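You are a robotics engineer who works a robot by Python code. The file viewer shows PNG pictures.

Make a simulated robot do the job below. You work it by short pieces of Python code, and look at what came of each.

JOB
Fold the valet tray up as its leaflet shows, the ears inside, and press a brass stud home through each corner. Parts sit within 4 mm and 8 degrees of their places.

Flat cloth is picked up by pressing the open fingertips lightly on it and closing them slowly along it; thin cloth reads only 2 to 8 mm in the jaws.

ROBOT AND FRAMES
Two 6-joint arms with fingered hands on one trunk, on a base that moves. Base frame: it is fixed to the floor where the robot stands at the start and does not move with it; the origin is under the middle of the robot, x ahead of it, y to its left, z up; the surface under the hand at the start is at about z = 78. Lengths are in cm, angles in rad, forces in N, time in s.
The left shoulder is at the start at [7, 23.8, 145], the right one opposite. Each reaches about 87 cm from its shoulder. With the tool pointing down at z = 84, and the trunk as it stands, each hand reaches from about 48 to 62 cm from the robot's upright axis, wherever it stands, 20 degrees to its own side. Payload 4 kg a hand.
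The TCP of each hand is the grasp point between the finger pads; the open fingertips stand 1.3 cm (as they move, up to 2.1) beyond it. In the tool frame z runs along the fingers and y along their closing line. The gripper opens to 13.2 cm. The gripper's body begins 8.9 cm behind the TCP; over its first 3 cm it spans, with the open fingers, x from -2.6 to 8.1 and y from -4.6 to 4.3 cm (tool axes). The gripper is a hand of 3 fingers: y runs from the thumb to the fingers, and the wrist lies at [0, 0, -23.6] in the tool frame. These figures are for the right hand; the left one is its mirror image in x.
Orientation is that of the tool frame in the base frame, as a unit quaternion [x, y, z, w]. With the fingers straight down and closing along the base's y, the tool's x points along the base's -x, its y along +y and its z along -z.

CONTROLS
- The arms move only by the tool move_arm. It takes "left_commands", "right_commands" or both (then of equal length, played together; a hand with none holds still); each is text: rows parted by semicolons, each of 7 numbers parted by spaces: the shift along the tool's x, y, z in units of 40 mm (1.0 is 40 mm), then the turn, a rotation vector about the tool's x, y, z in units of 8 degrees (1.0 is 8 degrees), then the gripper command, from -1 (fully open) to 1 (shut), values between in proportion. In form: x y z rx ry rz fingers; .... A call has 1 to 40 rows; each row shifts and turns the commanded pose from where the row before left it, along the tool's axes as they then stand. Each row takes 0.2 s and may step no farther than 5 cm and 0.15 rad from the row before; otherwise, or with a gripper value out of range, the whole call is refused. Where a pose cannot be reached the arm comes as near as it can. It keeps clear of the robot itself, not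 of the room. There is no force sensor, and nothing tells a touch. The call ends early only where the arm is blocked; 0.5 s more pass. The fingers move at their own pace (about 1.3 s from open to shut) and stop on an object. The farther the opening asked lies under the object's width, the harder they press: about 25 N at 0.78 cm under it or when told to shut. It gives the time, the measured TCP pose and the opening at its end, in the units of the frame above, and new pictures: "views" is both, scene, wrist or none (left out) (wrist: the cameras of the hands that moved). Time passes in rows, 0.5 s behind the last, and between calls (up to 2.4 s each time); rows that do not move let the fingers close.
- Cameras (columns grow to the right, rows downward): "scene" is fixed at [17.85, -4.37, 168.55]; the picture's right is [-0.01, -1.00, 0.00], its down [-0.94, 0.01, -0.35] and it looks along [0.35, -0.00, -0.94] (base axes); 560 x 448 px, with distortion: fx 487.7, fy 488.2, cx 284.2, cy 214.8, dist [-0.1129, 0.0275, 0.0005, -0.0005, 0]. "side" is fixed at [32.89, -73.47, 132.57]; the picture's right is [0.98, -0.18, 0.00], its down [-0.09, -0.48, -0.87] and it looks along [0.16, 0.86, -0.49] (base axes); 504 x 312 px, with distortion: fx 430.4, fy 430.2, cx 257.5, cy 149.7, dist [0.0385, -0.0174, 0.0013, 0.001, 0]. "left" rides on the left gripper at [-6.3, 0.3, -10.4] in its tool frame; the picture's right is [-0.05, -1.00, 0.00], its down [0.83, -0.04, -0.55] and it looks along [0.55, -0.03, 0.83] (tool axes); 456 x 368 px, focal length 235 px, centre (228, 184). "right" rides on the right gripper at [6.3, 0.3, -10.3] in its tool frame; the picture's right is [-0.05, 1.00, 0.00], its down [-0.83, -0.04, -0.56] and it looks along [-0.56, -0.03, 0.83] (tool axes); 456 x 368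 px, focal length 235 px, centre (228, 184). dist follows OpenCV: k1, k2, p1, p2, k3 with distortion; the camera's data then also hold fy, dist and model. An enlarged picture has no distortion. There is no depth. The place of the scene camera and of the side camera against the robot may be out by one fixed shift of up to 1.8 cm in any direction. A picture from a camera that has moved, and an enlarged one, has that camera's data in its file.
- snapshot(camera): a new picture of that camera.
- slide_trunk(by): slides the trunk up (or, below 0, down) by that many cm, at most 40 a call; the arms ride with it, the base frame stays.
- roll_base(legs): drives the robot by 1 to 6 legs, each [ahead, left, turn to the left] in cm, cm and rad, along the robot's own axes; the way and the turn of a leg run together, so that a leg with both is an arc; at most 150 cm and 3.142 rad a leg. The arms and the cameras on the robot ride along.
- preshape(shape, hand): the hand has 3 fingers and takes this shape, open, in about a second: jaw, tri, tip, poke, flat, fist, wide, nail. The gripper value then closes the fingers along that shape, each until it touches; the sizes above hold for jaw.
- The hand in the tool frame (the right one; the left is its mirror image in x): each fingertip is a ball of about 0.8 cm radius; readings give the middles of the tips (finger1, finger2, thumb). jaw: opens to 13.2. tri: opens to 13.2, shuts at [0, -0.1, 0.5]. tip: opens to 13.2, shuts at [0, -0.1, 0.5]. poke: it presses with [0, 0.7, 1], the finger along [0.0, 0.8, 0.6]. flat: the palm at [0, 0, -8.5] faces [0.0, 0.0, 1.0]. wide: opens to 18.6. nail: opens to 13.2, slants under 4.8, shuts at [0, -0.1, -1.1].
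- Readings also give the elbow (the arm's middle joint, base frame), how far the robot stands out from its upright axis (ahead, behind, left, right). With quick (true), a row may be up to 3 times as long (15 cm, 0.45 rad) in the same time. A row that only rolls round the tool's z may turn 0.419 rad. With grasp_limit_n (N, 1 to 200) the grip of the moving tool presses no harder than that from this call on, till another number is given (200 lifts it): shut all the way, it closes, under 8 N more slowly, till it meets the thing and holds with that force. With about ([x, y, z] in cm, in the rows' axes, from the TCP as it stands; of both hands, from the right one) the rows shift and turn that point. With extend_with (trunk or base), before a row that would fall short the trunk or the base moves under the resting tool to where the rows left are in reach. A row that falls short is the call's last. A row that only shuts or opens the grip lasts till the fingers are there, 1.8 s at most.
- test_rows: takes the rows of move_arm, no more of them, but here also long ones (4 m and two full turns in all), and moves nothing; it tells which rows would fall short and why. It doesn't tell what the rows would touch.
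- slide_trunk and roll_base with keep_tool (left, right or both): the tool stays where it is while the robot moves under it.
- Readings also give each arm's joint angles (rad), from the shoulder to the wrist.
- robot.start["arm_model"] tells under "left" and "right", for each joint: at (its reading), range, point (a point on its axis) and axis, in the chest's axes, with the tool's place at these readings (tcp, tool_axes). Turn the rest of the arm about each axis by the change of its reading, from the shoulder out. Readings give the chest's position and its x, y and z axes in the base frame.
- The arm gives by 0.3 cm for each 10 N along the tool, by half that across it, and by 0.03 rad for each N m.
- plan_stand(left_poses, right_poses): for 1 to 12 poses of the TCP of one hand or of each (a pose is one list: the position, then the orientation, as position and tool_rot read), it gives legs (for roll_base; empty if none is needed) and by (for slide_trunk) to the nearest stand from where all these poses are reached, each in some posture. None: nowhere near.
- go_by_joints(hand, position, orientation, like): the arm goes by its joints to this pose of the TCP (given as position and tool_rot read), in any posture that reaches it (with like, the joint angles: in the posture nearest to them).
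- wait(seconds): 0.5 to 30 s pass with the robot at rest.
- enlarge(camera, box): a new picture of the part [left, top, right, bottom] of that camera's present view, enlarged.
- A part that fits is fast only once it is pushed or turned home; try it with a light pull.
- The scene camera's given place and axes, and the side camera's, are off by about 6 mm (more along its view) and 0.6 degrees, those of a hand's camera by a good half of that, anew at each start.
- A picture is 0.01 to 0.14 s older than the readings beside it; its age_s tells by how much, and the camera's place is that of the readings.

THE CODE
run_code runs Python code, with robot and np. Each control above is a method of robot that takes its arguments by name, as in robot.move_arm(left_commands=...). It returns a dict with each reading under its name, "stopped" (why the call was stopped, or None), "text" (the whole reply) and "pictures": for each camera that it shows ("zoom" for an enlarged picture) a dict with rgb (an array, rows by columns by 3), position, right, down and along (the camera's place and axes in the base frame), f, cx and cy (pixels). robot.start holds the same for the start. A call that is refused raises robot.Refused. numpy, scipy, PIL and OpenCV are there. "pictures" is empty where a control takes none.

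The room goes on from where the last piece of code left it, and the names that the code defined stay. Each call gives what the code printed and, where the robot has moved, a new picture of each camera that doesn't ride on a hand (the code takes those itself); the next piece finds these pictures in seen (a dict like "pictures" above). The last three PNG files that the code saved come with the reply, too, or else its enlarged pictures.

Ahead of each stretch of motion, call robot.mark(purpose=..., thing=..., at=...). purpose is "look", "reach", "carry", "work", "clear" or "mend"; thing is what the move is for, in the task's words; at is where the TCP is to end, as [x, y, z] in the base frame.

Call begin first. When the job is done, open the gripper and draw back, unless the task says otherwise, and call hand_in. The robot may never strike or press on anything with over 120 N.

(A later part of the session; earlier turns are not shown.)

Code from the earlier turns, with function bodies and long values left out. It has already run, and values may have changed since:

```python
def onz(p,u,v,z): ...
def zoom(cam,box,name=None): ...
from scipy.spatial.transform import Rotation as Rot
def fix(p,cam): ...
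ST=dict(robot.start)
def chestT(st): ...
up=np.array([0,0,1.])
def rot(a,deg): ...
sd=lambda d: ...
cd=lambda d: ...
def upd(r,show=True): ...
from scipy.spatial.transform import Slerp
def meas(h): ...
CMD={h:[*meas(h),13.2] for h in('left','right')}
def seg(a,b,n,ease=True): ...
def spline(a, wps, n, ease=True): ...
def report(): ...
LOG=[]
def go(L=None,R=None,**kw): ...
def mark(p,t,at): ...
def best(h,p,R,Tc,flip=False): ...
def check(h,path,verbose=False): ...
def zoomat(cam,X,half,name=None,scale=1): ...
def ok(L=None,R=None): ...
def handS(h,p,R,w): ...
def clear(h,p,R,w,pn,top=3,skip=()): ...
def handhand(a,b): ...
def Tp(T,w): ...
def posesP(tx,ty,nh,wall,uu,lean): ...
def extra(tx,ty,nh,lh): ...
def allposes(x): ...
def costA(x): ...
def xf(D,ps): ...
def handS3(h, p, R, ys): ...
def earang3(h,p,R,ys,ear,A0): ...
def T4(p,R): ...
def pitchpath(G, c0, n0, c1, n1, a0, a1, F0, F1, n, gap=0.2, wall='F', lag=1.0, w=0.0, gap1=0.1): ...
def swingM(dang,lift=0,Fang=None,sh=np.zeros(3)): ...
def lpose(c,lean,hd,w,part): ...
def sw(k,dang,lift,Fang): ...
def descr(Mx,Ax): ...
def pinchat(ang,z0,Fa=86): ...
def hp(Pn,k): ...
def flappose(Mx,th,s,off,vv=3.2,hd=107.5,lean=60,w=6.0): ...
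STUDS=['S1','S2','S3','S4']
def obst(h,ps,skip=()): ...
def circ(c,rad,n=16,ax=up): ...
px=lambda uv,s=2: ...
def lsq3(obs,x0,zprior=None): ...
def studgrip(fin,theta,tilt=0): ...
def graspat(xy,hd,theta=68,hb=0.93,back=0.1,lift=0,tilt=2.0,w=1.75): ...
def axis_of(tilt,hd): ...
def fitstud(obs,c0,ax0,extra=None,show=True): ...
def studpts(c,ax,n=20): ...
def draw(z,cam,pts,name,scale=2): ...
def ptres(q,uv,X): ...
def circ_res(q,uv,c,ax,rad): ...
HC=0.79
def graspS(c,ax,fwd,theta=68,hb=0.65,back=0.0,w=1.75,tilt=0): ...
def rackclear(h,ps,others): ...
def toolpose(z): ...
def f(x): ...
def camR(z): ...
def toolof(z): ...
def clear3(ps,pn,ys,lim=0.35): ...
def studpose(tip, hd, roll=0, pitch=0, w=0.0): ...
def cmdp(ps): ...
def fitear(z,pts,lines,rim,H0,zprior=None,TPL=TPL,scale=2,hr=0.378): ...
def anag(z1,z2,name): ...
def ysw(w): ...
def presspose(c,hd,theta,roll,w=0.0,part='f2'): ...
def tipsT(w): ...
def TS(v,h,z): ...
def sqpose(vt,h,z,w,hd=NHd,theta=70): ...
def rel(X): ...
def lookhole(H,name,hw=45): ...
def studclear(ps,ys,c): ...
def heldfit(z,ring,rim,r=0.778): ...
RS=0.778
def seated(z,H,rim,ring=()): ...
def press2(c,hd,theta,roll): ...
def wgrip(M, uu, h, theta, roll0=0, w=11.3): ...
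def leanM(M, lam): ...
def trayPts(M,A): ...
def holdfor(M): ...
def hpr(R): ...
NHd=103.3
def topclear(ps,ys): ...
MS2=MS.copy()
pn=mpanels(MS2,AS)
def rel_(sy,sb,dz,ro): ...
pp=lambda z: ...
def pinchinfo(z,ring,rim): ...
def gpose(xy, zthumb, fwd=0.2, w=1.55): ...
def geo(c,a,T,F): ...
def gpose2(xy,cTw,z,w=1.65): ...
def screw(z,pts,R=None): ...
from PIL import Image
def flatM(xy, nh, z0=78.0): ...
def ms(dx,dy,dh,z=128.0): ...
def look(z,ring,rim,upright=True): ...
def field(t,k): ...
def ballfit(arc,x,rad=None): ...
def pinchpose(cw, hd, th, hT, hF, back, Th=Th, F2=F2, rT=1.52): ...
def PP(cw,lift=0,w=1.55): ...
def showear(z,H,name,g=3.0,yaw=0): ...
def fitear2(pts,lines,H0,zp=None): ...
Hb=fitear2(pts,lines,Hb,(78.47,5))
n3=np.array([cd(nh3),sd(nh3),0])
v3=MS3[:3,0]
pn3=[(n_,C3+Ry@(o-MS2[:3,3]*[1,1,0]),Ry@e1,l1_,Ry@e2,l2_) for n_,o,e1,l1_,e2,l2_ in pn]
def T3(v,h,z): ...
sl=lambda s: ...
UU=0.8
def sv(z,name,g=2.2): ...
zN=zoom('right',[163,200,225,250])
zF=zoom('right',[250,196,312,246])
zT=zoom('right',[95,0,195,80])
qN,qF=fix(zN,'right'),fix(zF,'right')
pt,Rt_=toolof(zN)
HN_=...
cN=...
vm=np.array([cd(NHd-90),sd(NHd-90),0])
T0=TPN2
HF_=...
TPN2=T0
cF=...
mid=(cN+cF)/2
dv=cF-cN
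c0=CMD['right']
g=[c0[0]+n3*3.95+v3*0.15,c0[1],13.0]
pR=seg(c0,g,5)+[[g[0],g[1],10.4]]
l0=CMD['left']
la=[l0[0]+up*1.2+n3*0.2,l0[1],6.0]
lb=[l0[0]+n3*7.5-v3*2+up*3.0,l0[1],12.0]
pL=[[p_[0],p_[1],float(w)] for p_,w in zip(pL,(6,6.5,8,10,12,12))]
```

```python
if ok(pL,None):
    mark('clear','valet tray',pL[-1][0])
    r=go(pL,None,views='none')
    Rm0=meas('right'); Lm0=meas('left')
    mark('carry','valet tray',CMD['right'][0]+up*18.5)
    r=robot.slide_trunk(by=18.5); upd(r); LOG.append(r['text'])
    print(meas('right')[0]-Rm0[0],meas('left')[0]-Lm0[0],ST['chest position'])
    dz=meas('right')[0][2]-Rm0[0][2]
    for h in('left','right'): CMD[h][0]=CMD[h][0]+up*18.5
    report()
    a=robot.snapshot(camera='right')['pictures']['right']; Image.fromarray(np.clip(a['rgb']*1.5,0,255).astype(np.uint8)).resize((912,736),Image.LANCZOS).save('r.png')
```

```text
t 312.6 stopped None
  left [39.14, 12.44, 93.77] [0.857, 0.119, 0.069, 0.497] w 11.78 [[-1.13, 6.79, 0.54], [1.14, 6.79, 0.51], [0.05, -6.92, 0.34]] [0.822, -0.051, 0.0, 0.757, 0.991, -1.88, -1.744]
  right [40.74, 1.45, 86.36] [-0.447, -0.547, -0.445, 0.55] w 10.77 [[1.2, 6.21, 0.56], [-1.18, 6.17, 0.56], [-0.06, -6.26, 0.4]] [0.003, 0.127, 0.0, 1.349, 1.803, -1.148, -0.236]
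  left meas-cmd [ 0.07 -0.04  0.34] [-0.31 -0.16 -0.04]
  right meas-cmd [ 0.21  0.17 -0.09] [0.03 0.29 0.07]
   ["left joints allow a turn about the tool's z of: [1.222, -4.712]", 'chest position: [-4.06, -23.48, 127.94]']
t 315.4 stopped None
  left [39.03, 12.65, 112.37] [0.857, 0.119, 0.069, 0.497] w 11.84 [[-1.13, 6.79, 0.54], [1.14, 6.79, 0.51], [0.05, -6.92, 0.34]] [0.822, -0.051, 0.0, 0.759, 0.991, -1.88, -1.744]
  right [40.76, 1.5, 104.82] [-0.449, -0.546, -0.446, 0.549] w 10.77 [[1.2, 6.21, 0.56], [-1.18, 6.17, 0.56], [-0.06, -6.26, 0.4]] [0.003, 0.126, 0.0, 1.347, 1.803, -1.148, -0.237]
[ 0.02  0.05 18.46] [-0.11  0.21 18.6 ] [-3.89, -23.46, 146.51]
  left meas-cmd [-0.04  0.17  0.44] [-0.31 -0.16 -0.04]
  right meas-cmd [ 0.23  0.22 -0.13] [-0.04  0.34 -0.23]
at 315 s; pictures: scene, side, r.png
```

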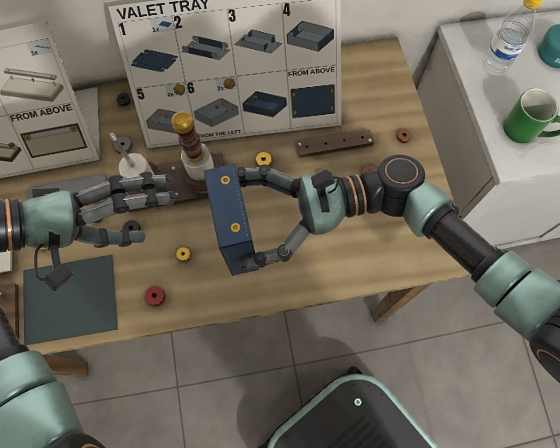

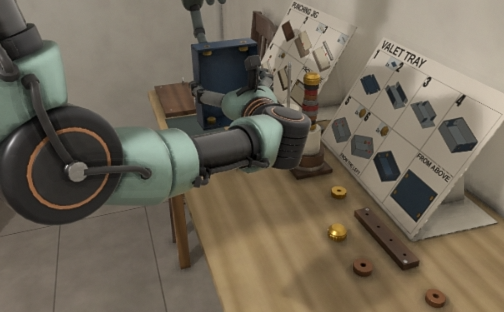

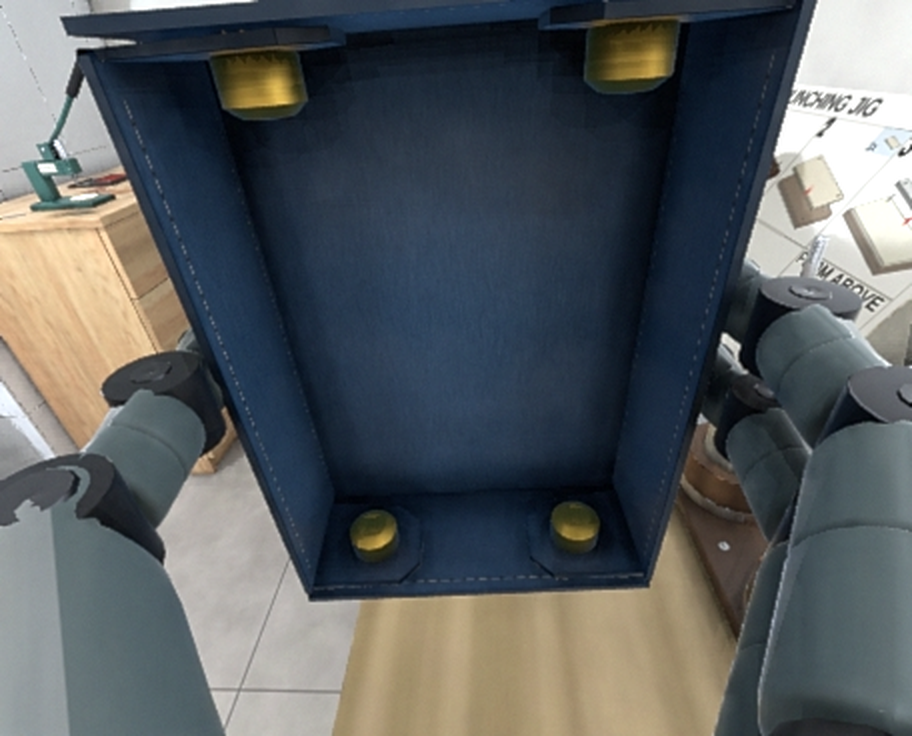

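```python
c0=CMD['right']; MF=flatM((45.9,-4.4),110,78.0)
gF=Tp(wgrip(MF,UU,2.85,90),10.4); print(gF[0],np.round(hpr(gF[1])))
TH=np.linalg.inv(wgrip(MF,UU,2.85,90))@MF   # tray in hand
cor=np.array([[v,u,h,1] for v in(-5.6,5.6) for u in(-7.7,7.7) for h in(0,4.3)])
sl=lambda s:Slerp([0,1],Rot.from_matrix([c0[1],gF[1]]))(s).as_matrix()
wa=[gF[0]+np.array([-1.2,0.6,11.5]),sl(0.45),10.4]; wb=[gF[0]+up*3.2,sl(0.92),10.4]; wc=[gF[0]+up*0.8,gF[1],10.4]
pR=spline(c0,[wa,wb,wc],17)+[[gF[0]+up*d,gF[1],10.4] for d in(0.35,0.05)]
check('right',pR,False); Tc=chestT(ST)
for p_ in pR:
    X=(T4(p_[0],p_[1])@TH@cor.T).T[:,:3]; XL,rL,_=handS('left',*CMD['left'])
    print(np.round(p_[0],1),'m %.2f'%best('right',p_[0],p_[1],Tc)[1],'tray low %.1f'%(X[:,2].min()-78),'to left %.1f'%(np.linalg.norm(X[:,None]-XL[None],axis=2)-rL).min(),handhand(CMD['left'],p_)[0],obst('right',p_,skip=STUDS)[0])
print(ok(None,pR))
```

```text
code13:4: RuntimeWarning: invalid value encountered in divide
  z=np.array(z,float); z/=np.linalg.norm(z); x=np.array(x,float); x=x-z*(x@z); x/=np.linalg.norm(x); return np.stack([x,np.cross(z,x),z],1)
[45.63 -3.65 81.35] [-70.   0.  nan]
right min margin 0.10 max step 0.17 [ 0.45 -0.15  0.73 -0.15 -1.19  0.44]
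[ 40.9   0.8 103.9] m 0.83 tray low 17.2 to left 8.1 13.48 (11.14, 'f2nail', 'spindle')
[ 41.4   0.3 102.6] m 0.84 tray low 15.7 to left 9.5 14.47 (11.05, 'f2nail', 'spindle')
[ 41.9  -0.4 101.1] m 0.84 tray low 14.1 to left 11.2 15.42 (10.9, 'f1nail', 'spindle')
[42.5 -1.1 99.5] m 0.84 tray low 12.3 to left 12.2 16.56 (10.76, 'f1nail', 'spindle')
[43.1 -1.7 97.8] m 0.84 tray low 10.5 to left 12.6 17.84 (10.71, 'f1nail', 'spindle')
[43.7 -2.4 96. ] m 0.83 tray low 8.8 to left 13.5 17.98 (10.67, 'f1nail', 'spindle')
[44.1 -2.8 94.2] m 0.81 tray low 7.2 to left 14.6 17.84 (10.61, 'f1nail', 'spindle')
[44.5 -3.1 92.6] m 0.78 tray low 5.8 to left 16.0 17.55 (10.51, 'f1nail', 'spindle')
[44.8 -3.2 91.2] m 0.75 tray low 4.9 to left 17.4 17.22 (10.4, 'f1nail', 'spindle')
[45.  -3.4 89.9] m 0.71 tray low 4.2 to left 18.3 17.0 (10.01, 'f2nail', 'table')
[45.3 -3.5 88.8] m 0.68 tray low 3.7 to left 19.2 16.76 (8.97, 'f2nail', 'table')
[45.4 -3.6 87.8] m 0.57 tray low 3.3 to left 20.1 15.79 (7.98, 'f2nail', 'table')
[45.5 -3.6 86.7] m 0.41 tray low 3.0 to left 21.1 15.08 (6.98, 'f2nail', 'table')
[45.6 -3.6 85.6] m 0.27 tray low 2.5 to left 22.3 13.54 (5.95, 'f2nail', 'table')
[45.6 -3.6 84.4] m 0.15 tray low 2.1 to left 23.5 12.34 (4.91, 'f2nail', 'table')
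[45.6 -3.6 83.2] m 0.10 tray low 1.4 to left 24.7 11.65 (3.77, 'f2nail', 'table')
[45.6 -3.6 82.1] m 0.10 tray low 0.8 to left 25.9 11.33 (2.75, 'f1nail', 'table')
[45.6 -3.6 81.7] m 0.13 tray low 0.3 to left 26.3 11.63 (2.3, 'f1nail', 'table')
[45.6 -3.6 81.4] m 0.14 tray low 0.0 to left 26.5 11.83 (2.0, 'f1nail', 'table')
True
at 315 s; pictures: scene, side
```

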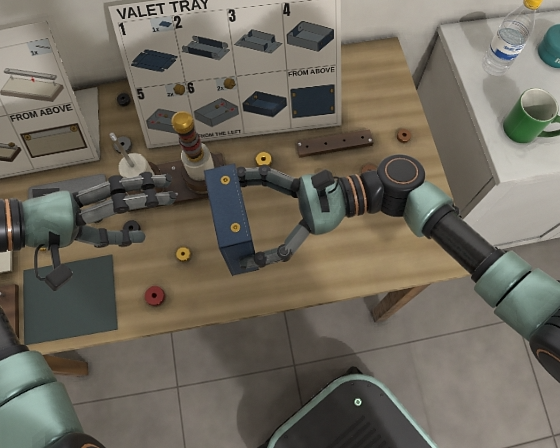

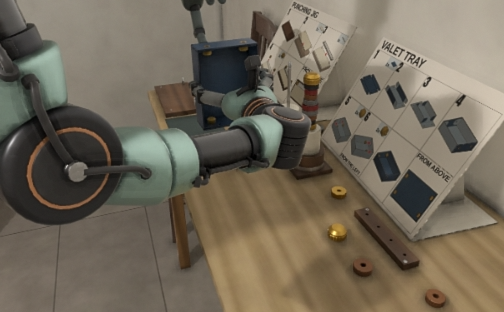

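```python
MF=flatM((46.5,-5.1),110,78.0); gF=Tp(wgrip(MF,UU,2.85,90),10.4)
wa=[gF[0]+np.array([-1.2,0.6,11.5]),sl(0.45),10.4]; wb=[gF[0]+up*3.2,sl(0.92),10.4]; wc=[gF[0]+up*0.8,gF[1],10.4]
pR=spline(c0,[wa,wb,wc],17)+[[gF[0]+up*d,gF[1],10.4] for d in(0.4,0.15)]
check('right',pR)
if ok(None,pR):
    mark('carry','valet tray',gF[0])
    r=go(None,pR,views='wrist',grasp_limit_n=8)
    Image.fromarray(np.clip(r['pictures']['right']['rgb']*1.5,0,255).astype(np.uint8)).resize((912,736),Image.LANCZOS).save('r.png')
    zs=zoomat('side',np.array([47,-7,80]),50,'d.png',2)
```

```text
right min margin 0.16 max step 0.17 [ 0.45 -0.14  0.75 -0.13 -1.2   0.42]
t 319.6 stopped None
  left [39.12, 12.48, 112.48] [0.857, 0.119, 0.069, 0.497] w 11.84 [[-1.13, 6.79, 0.54], [1.14, 6.79, 0.51], [0.05, -6.92, 0.34]] [0.819, -0.052, 0.0, 0.766, 0.991, -1.883, -1.738]
  right [46.53, -4.25, 81.45] [0.577, 0.817, -0.002, -0.001] w 10.77 [[1.2, 6.21, 0.56], [-1.18, 6.17, 0.56], [-0.06, -6.26, 0.4]] [0.45, -0.138, 0.0, 0.752, -0.133, -1.21, 0.428]
  left meas-cmd [ 0.05 -0.    0.55] [-0.31 -0.16 -0.04]
  right meas-cmd [ 0.3   0.1  -0.05] [-0.12  0.23 -0.46]
   ["right joints allow a turn about the tool's z of: [2.443, -3.316]", 'chest position: [-3.95, -23.51, 146.31]']
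at 320 s; pictures: scene, side, r.png, d.png
```

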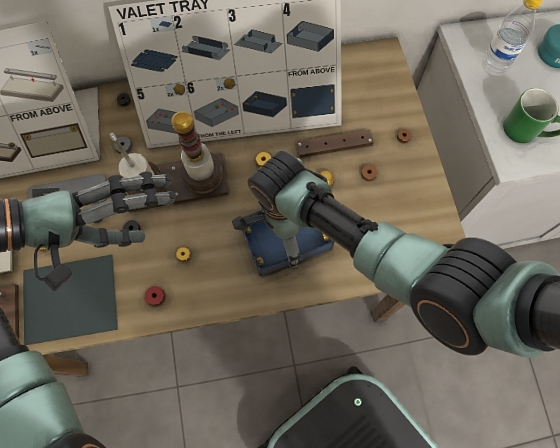

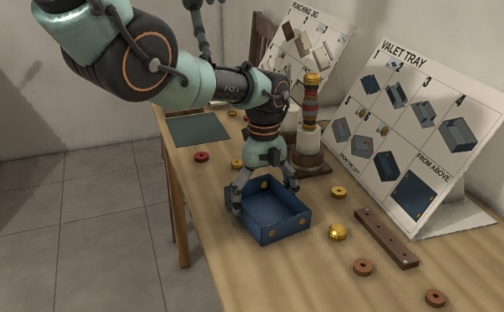

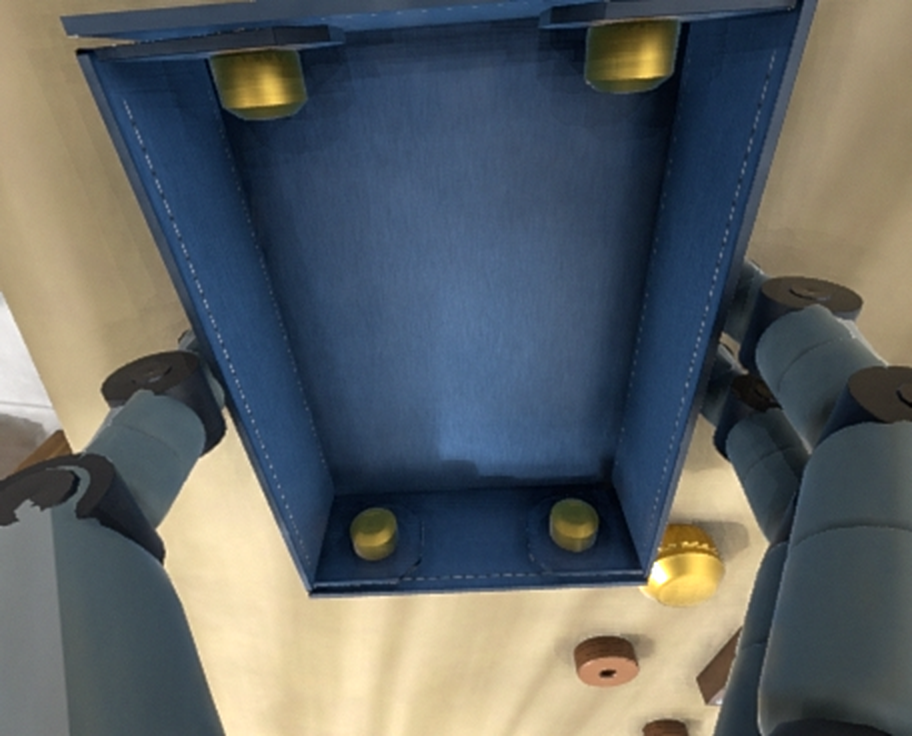

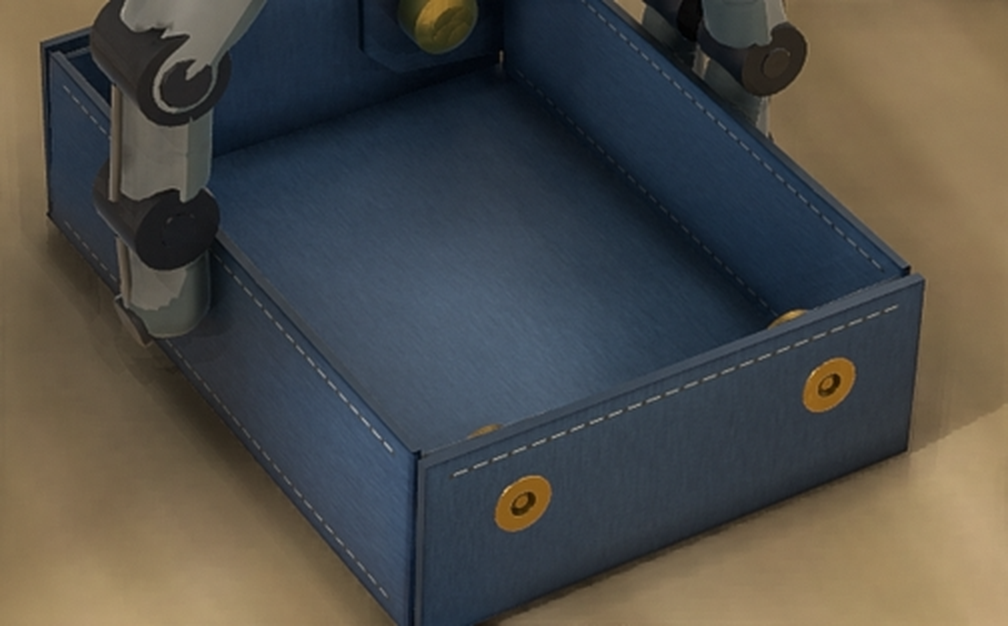

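```python
c0=CMD['right']; nF=MF[:3,1]; vF=MF[:3,0]
Mx=MF@np.linalg.inv(MS2)
pnF=[(n_,Mx[:3,:3]@o+Mx[:3,3],Mx[:3,:3]@e1,l1_,Mx[:3,:3]@e2,l2_) for n_,o,e1,l1_,e2,l2_ in pn]
def pit(t): return rot(vF,t)@c0[1]
print(np.round(pit(20)[:,2],2),nF)
d0=[c0[0]-up*0.15,c0[1],10.4]; d1=[d0[0],d0[1],13.5]
wa=[c0[0]+up*3.6-nF*0.4,pit(10),13.5]; wb=[c0[0]+up*15-nF*12+np.array([-2,0,0]),pit(38),13.5]
pR=[d0,d1]+spline(d1,[wa,wb],9)
check('right',pR); Tc=chestT(ST)
for p_ in pR: print(np.round(p_[0],1),'m %.2f'%best('right',p_[0],p_[1],Tc)[1],clear('right',*p_,pnF,1),obst('right',p_,skip=STUDS)[0],handhand(CMD['left'],p_)[0])
```

```text
[-0.12  0.32 -0.94] [-0.34  0.94  0.  ]
right min margin 0.19 max step 0.19 [ 0.01  0.47  1.55  1.11 -1.38  0.24]
[46.2 -4.3 81.4] m 0.20 [(-0.45, 't0', 'wallN')] (1.95, 'f1nail', 'table') 12.5
[46.2 -4.3 81.4] m 0.20 [(0.36, 't1', 'wallN')] (2.02, 't0tip', 'table') 12.5
[46.2 -4.4 82.3] m 0.19 [(0.81, 't0', 'wallN')] (3.01, 't0tip', 'table') 12.78
[46.3 -4.5 83.7] m 0.25 [(1.44, 'f20tip', 'wallF')] (4.35, 'f20tip', 'table') 13.47
[46.4 -4.8 85.5] m 0.39 [(2.54, 'f20tip', 'wallF')] (6.04, 'f20tip', 'table') 14.67
[46.6 -5.6 87.6] m 0.58 [(4.19, 'f20tip', 'wallF')] (7.99, 'f20tip', 'table') 16.77
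[46.9 -7.2 89.7] m 0.55 [(6.07, 'f20tip', 'wallF')] (10.05, 'f20tip', 'table') 18.17
[47.3 -9.4 91.8] m 0.53 [(7.99, 'f20tip', 'wallF')] (10.87, 'f20tip', 'cap') 19.27
[ 47.7 -11.8  93.8] m 0.54 [(9.79, 'f20tip', 'endR')] (11.94, 'f20tip', 'cap') 21.24
[ 48.  -13.9  95.4] m 0.57 [(11.47, 'f20tip', 'endR')] (13.2, 'f20tip', 'cap') 23.39
[ 48.3 -15.6  96.5] m 0.60 [(12.91, 'f20tip', 'endR')] (14.26, 'f20tip', 'cap') 25.21
at 320 s; pictures: none, as the robot has not moved
```

```python
if ok(None,pR):
    mark('clear','valet tray',pR[-1][0])
    r=go(None,pR,views='wrist')
    Image.fromarray(np.clip(r['pictures']['right']['rgb']*1.3,0,255).astype(np.uint8)).resize((912,736),Image.LANCZOS).save('r.png')
    zs=zoomat('side',np.array([46.5,-5,80]),55,'d.png',2)
    zc=zoomat('scene',np.array([46.5,-5,80]),62,'s.png',2)
```

```text
t 323.3 stopped None
  left [39.19, 12.41, 112.25] [0.857, 0.119, 0.069, 0.497] w 11.84 [[-1.13, 6.79, 0.54], [1.14, 6.79, 0.51], [0.05, -6.92, 0.34]] [0.824, -0.052, 0.0, 0.757, 0.991, -1.88, -1.744]
  right [48.68, -15.43, 96.59] [0.544, 0.773, 0.188, -0.266] w 13.47 [[1.16, 7.57, 0.42], [-1.13, 7.63, 0.37], [0.08, -7.71, 0.46]] [0.014, 0.466, 0.0, 1.553, 1.105, -1.375, 0.246]
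  left meas-cmd [ 0.12 -0.07  0.32] [-0.31 -0.16 -0.04]
  right meas-cmd [0.35 0.19 0.09] [ 0.05 -0.06 -0.3 ]
   ["right joints allow a turn about the tool's z of: [2.618, -3.142]", 'chest position: [-3.9, -23.68, 146.42]']
at 323 s; pictures: scene, side, r.png, d.png, s.png
```

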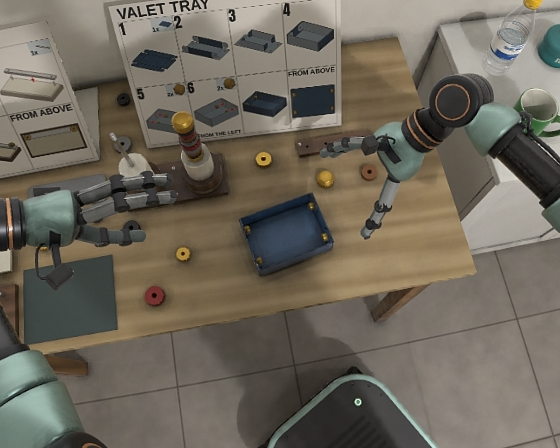

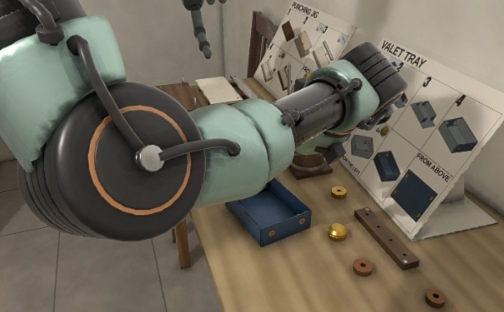

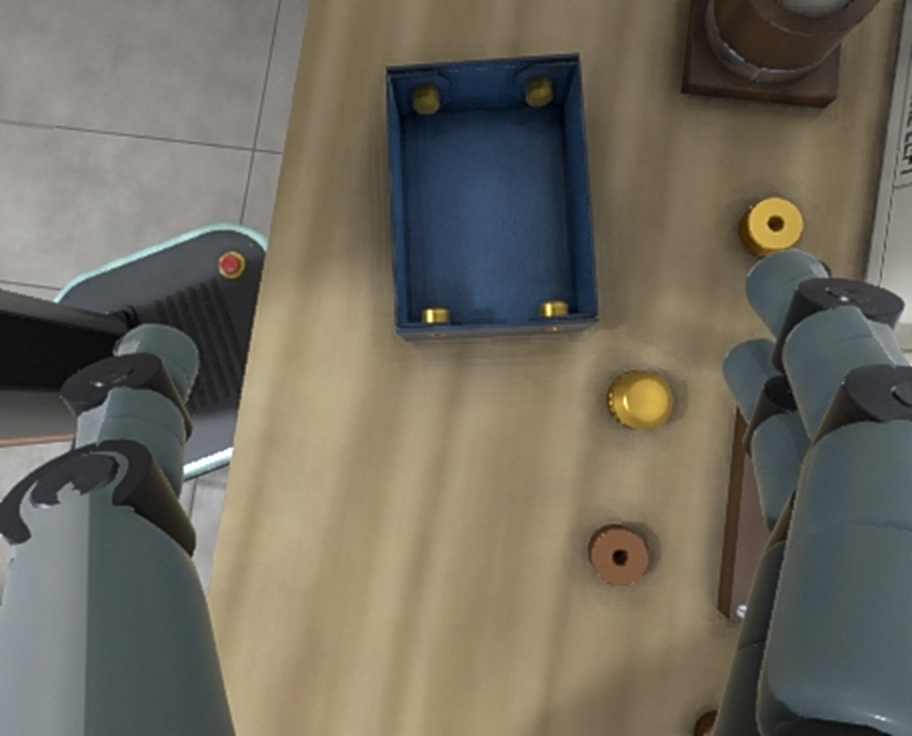

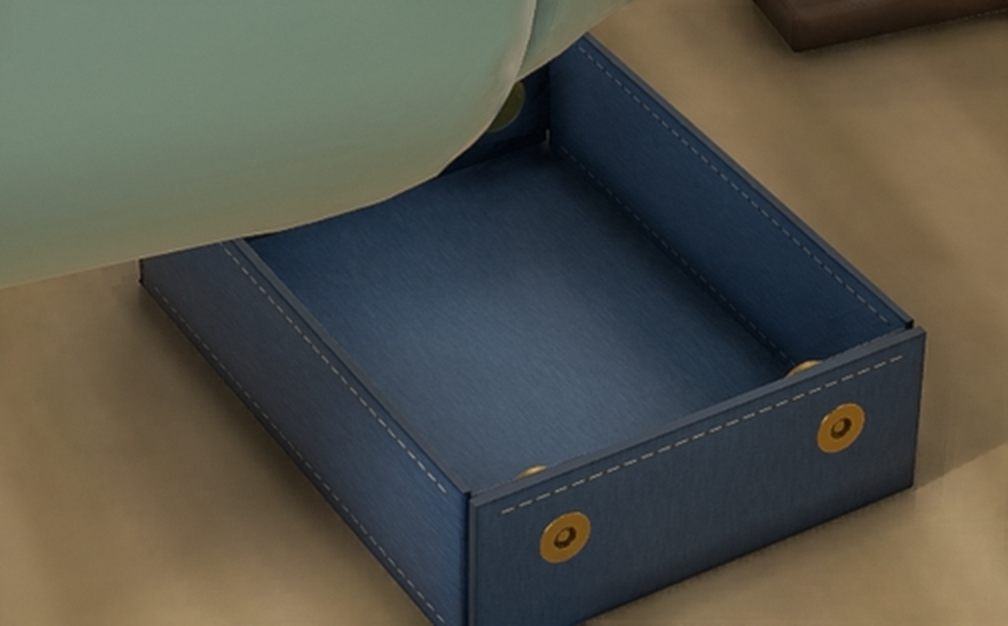

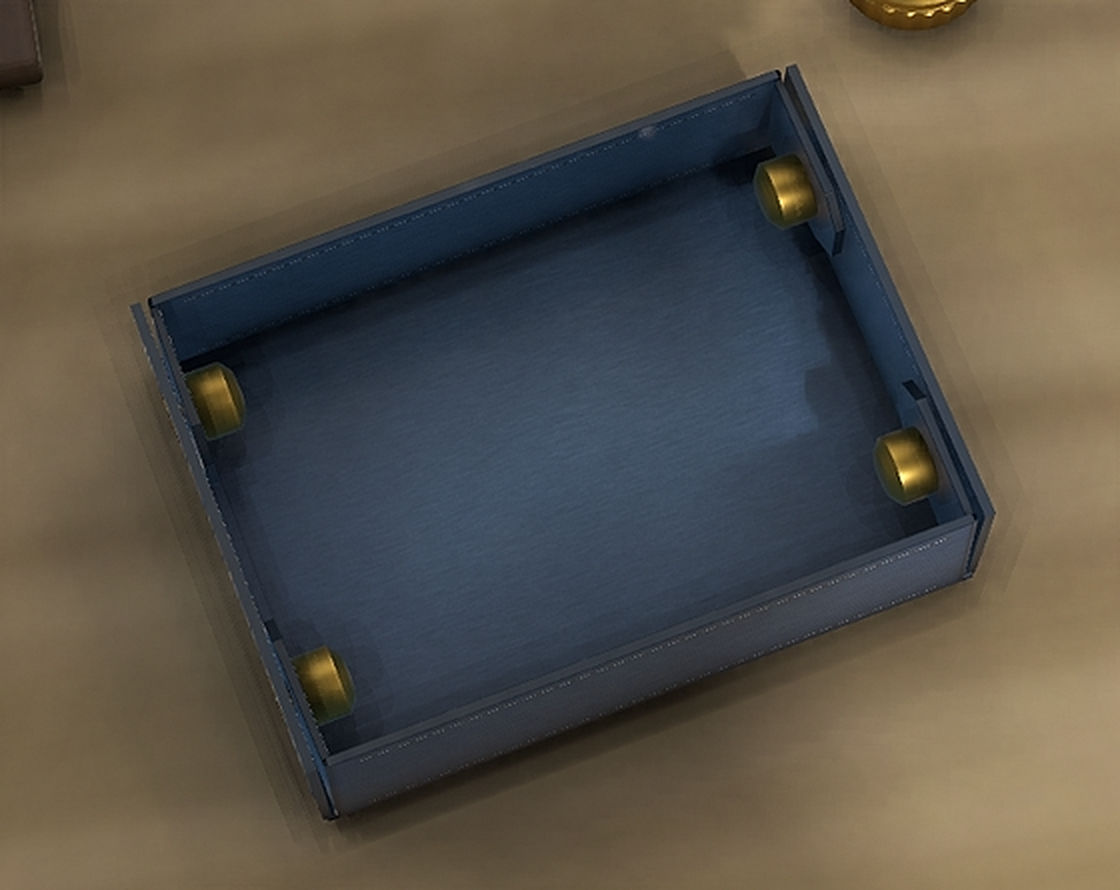

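```python
qs_=fix(zc,'scene')
top={k:onz(qs_,*px(uv),82.3) for k,uv in dict(eLF=(131,305),eRF=(796,65),eRN=(995,513),eLN=(316,770),wFL=(149,299),wFR=(777,71),wNL=(329,764),wNR=(974,520)).items()}
bot={k:onz(qs_,*px(uv),78.1) for k,uv in dict(NL=(334,819),NR=(971,577)).items()}
d=lambda a,b:np.linalg.norm((a-b)[:2])
print('top length',d(top['eLF'],top['eRF']),d(top['eLN'],top['eRN']),'bottom',d(bot['NL'],bot['NR']),'top width',d(top['wFL'],top['wNL']),d(top['wFR'],top['wNR']),'end wall',d(top['eRF'],top['eRN']))
print('centre',np.mean(list(top.values()),0))
p0=robot.start['pictures']['scene']['rgb']; p1=robot.snapshot(camera='scene')['pictures']['scene']['rgb']
Image.fromarray(np.hstack([p0,p1])).resize((1680,672),Image.LANCZOS).save('a.png')
z1=zoom('side',[262,212,312,243]); Image.fromarray(np.clip(z1['rgb']*1.8,0,255).astype(np.uint8)).resize((1008,624),Image.LANCZOS).save('b.png')
z2=zoom('scene',[235,75,345,135]); Image.fromarray(z2['rgb']).resize((1120,int(1120*z2['rgb'].shape[0]/z2['rgb'].shape[1])),Image.LANCZOS).save('c.png')
```

```text
top length 15.390269801990135 15.221815178653571 bottom 14.888760319358157 top width 10.968274665685495 10.976207918225818 end wall 10.975809905332998
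centre [46.65 -4.96 82.3 ]
at 323 s; pictures: a.png, b.png, c.png
```

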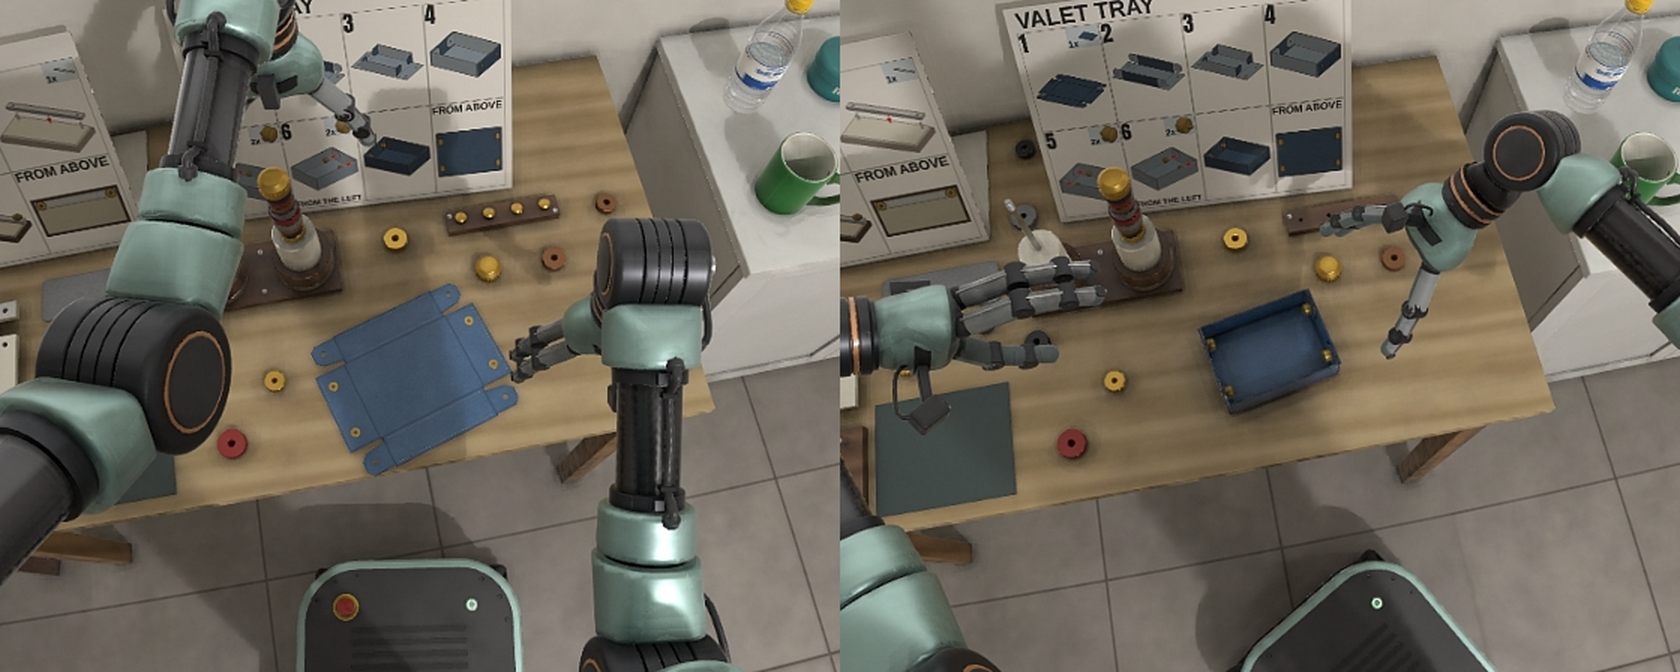

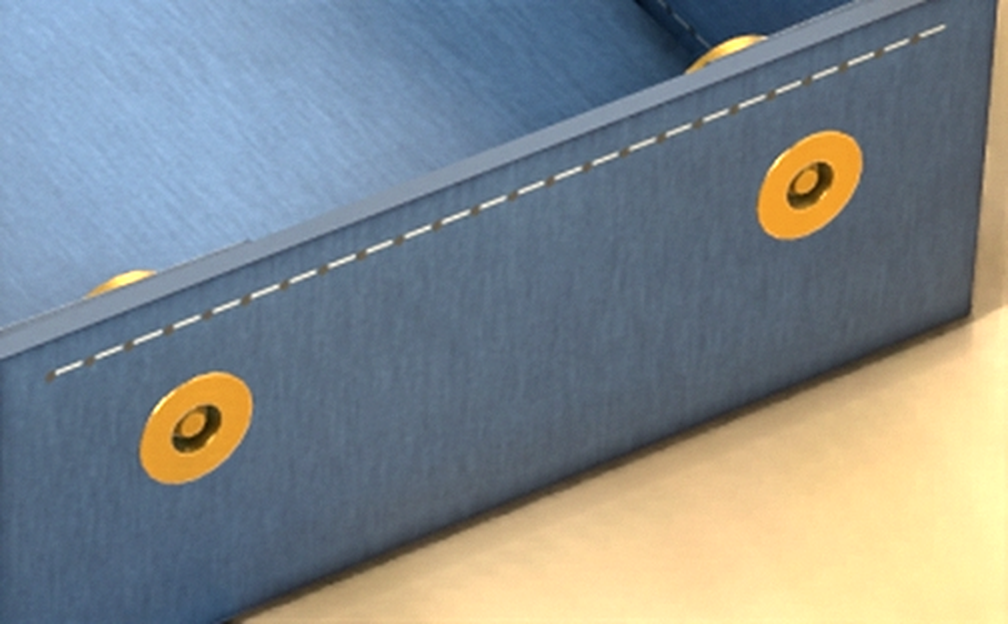

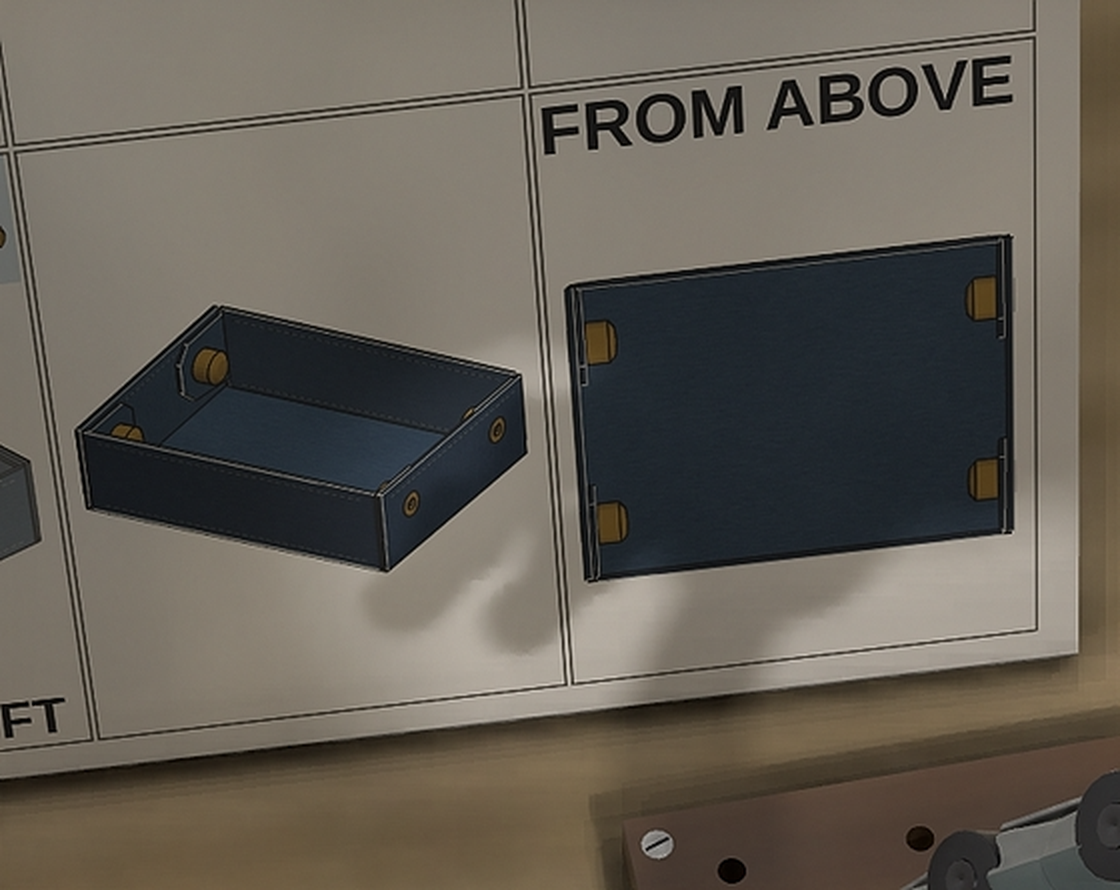

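Request:
hand_in()

```text
Handed in.
```

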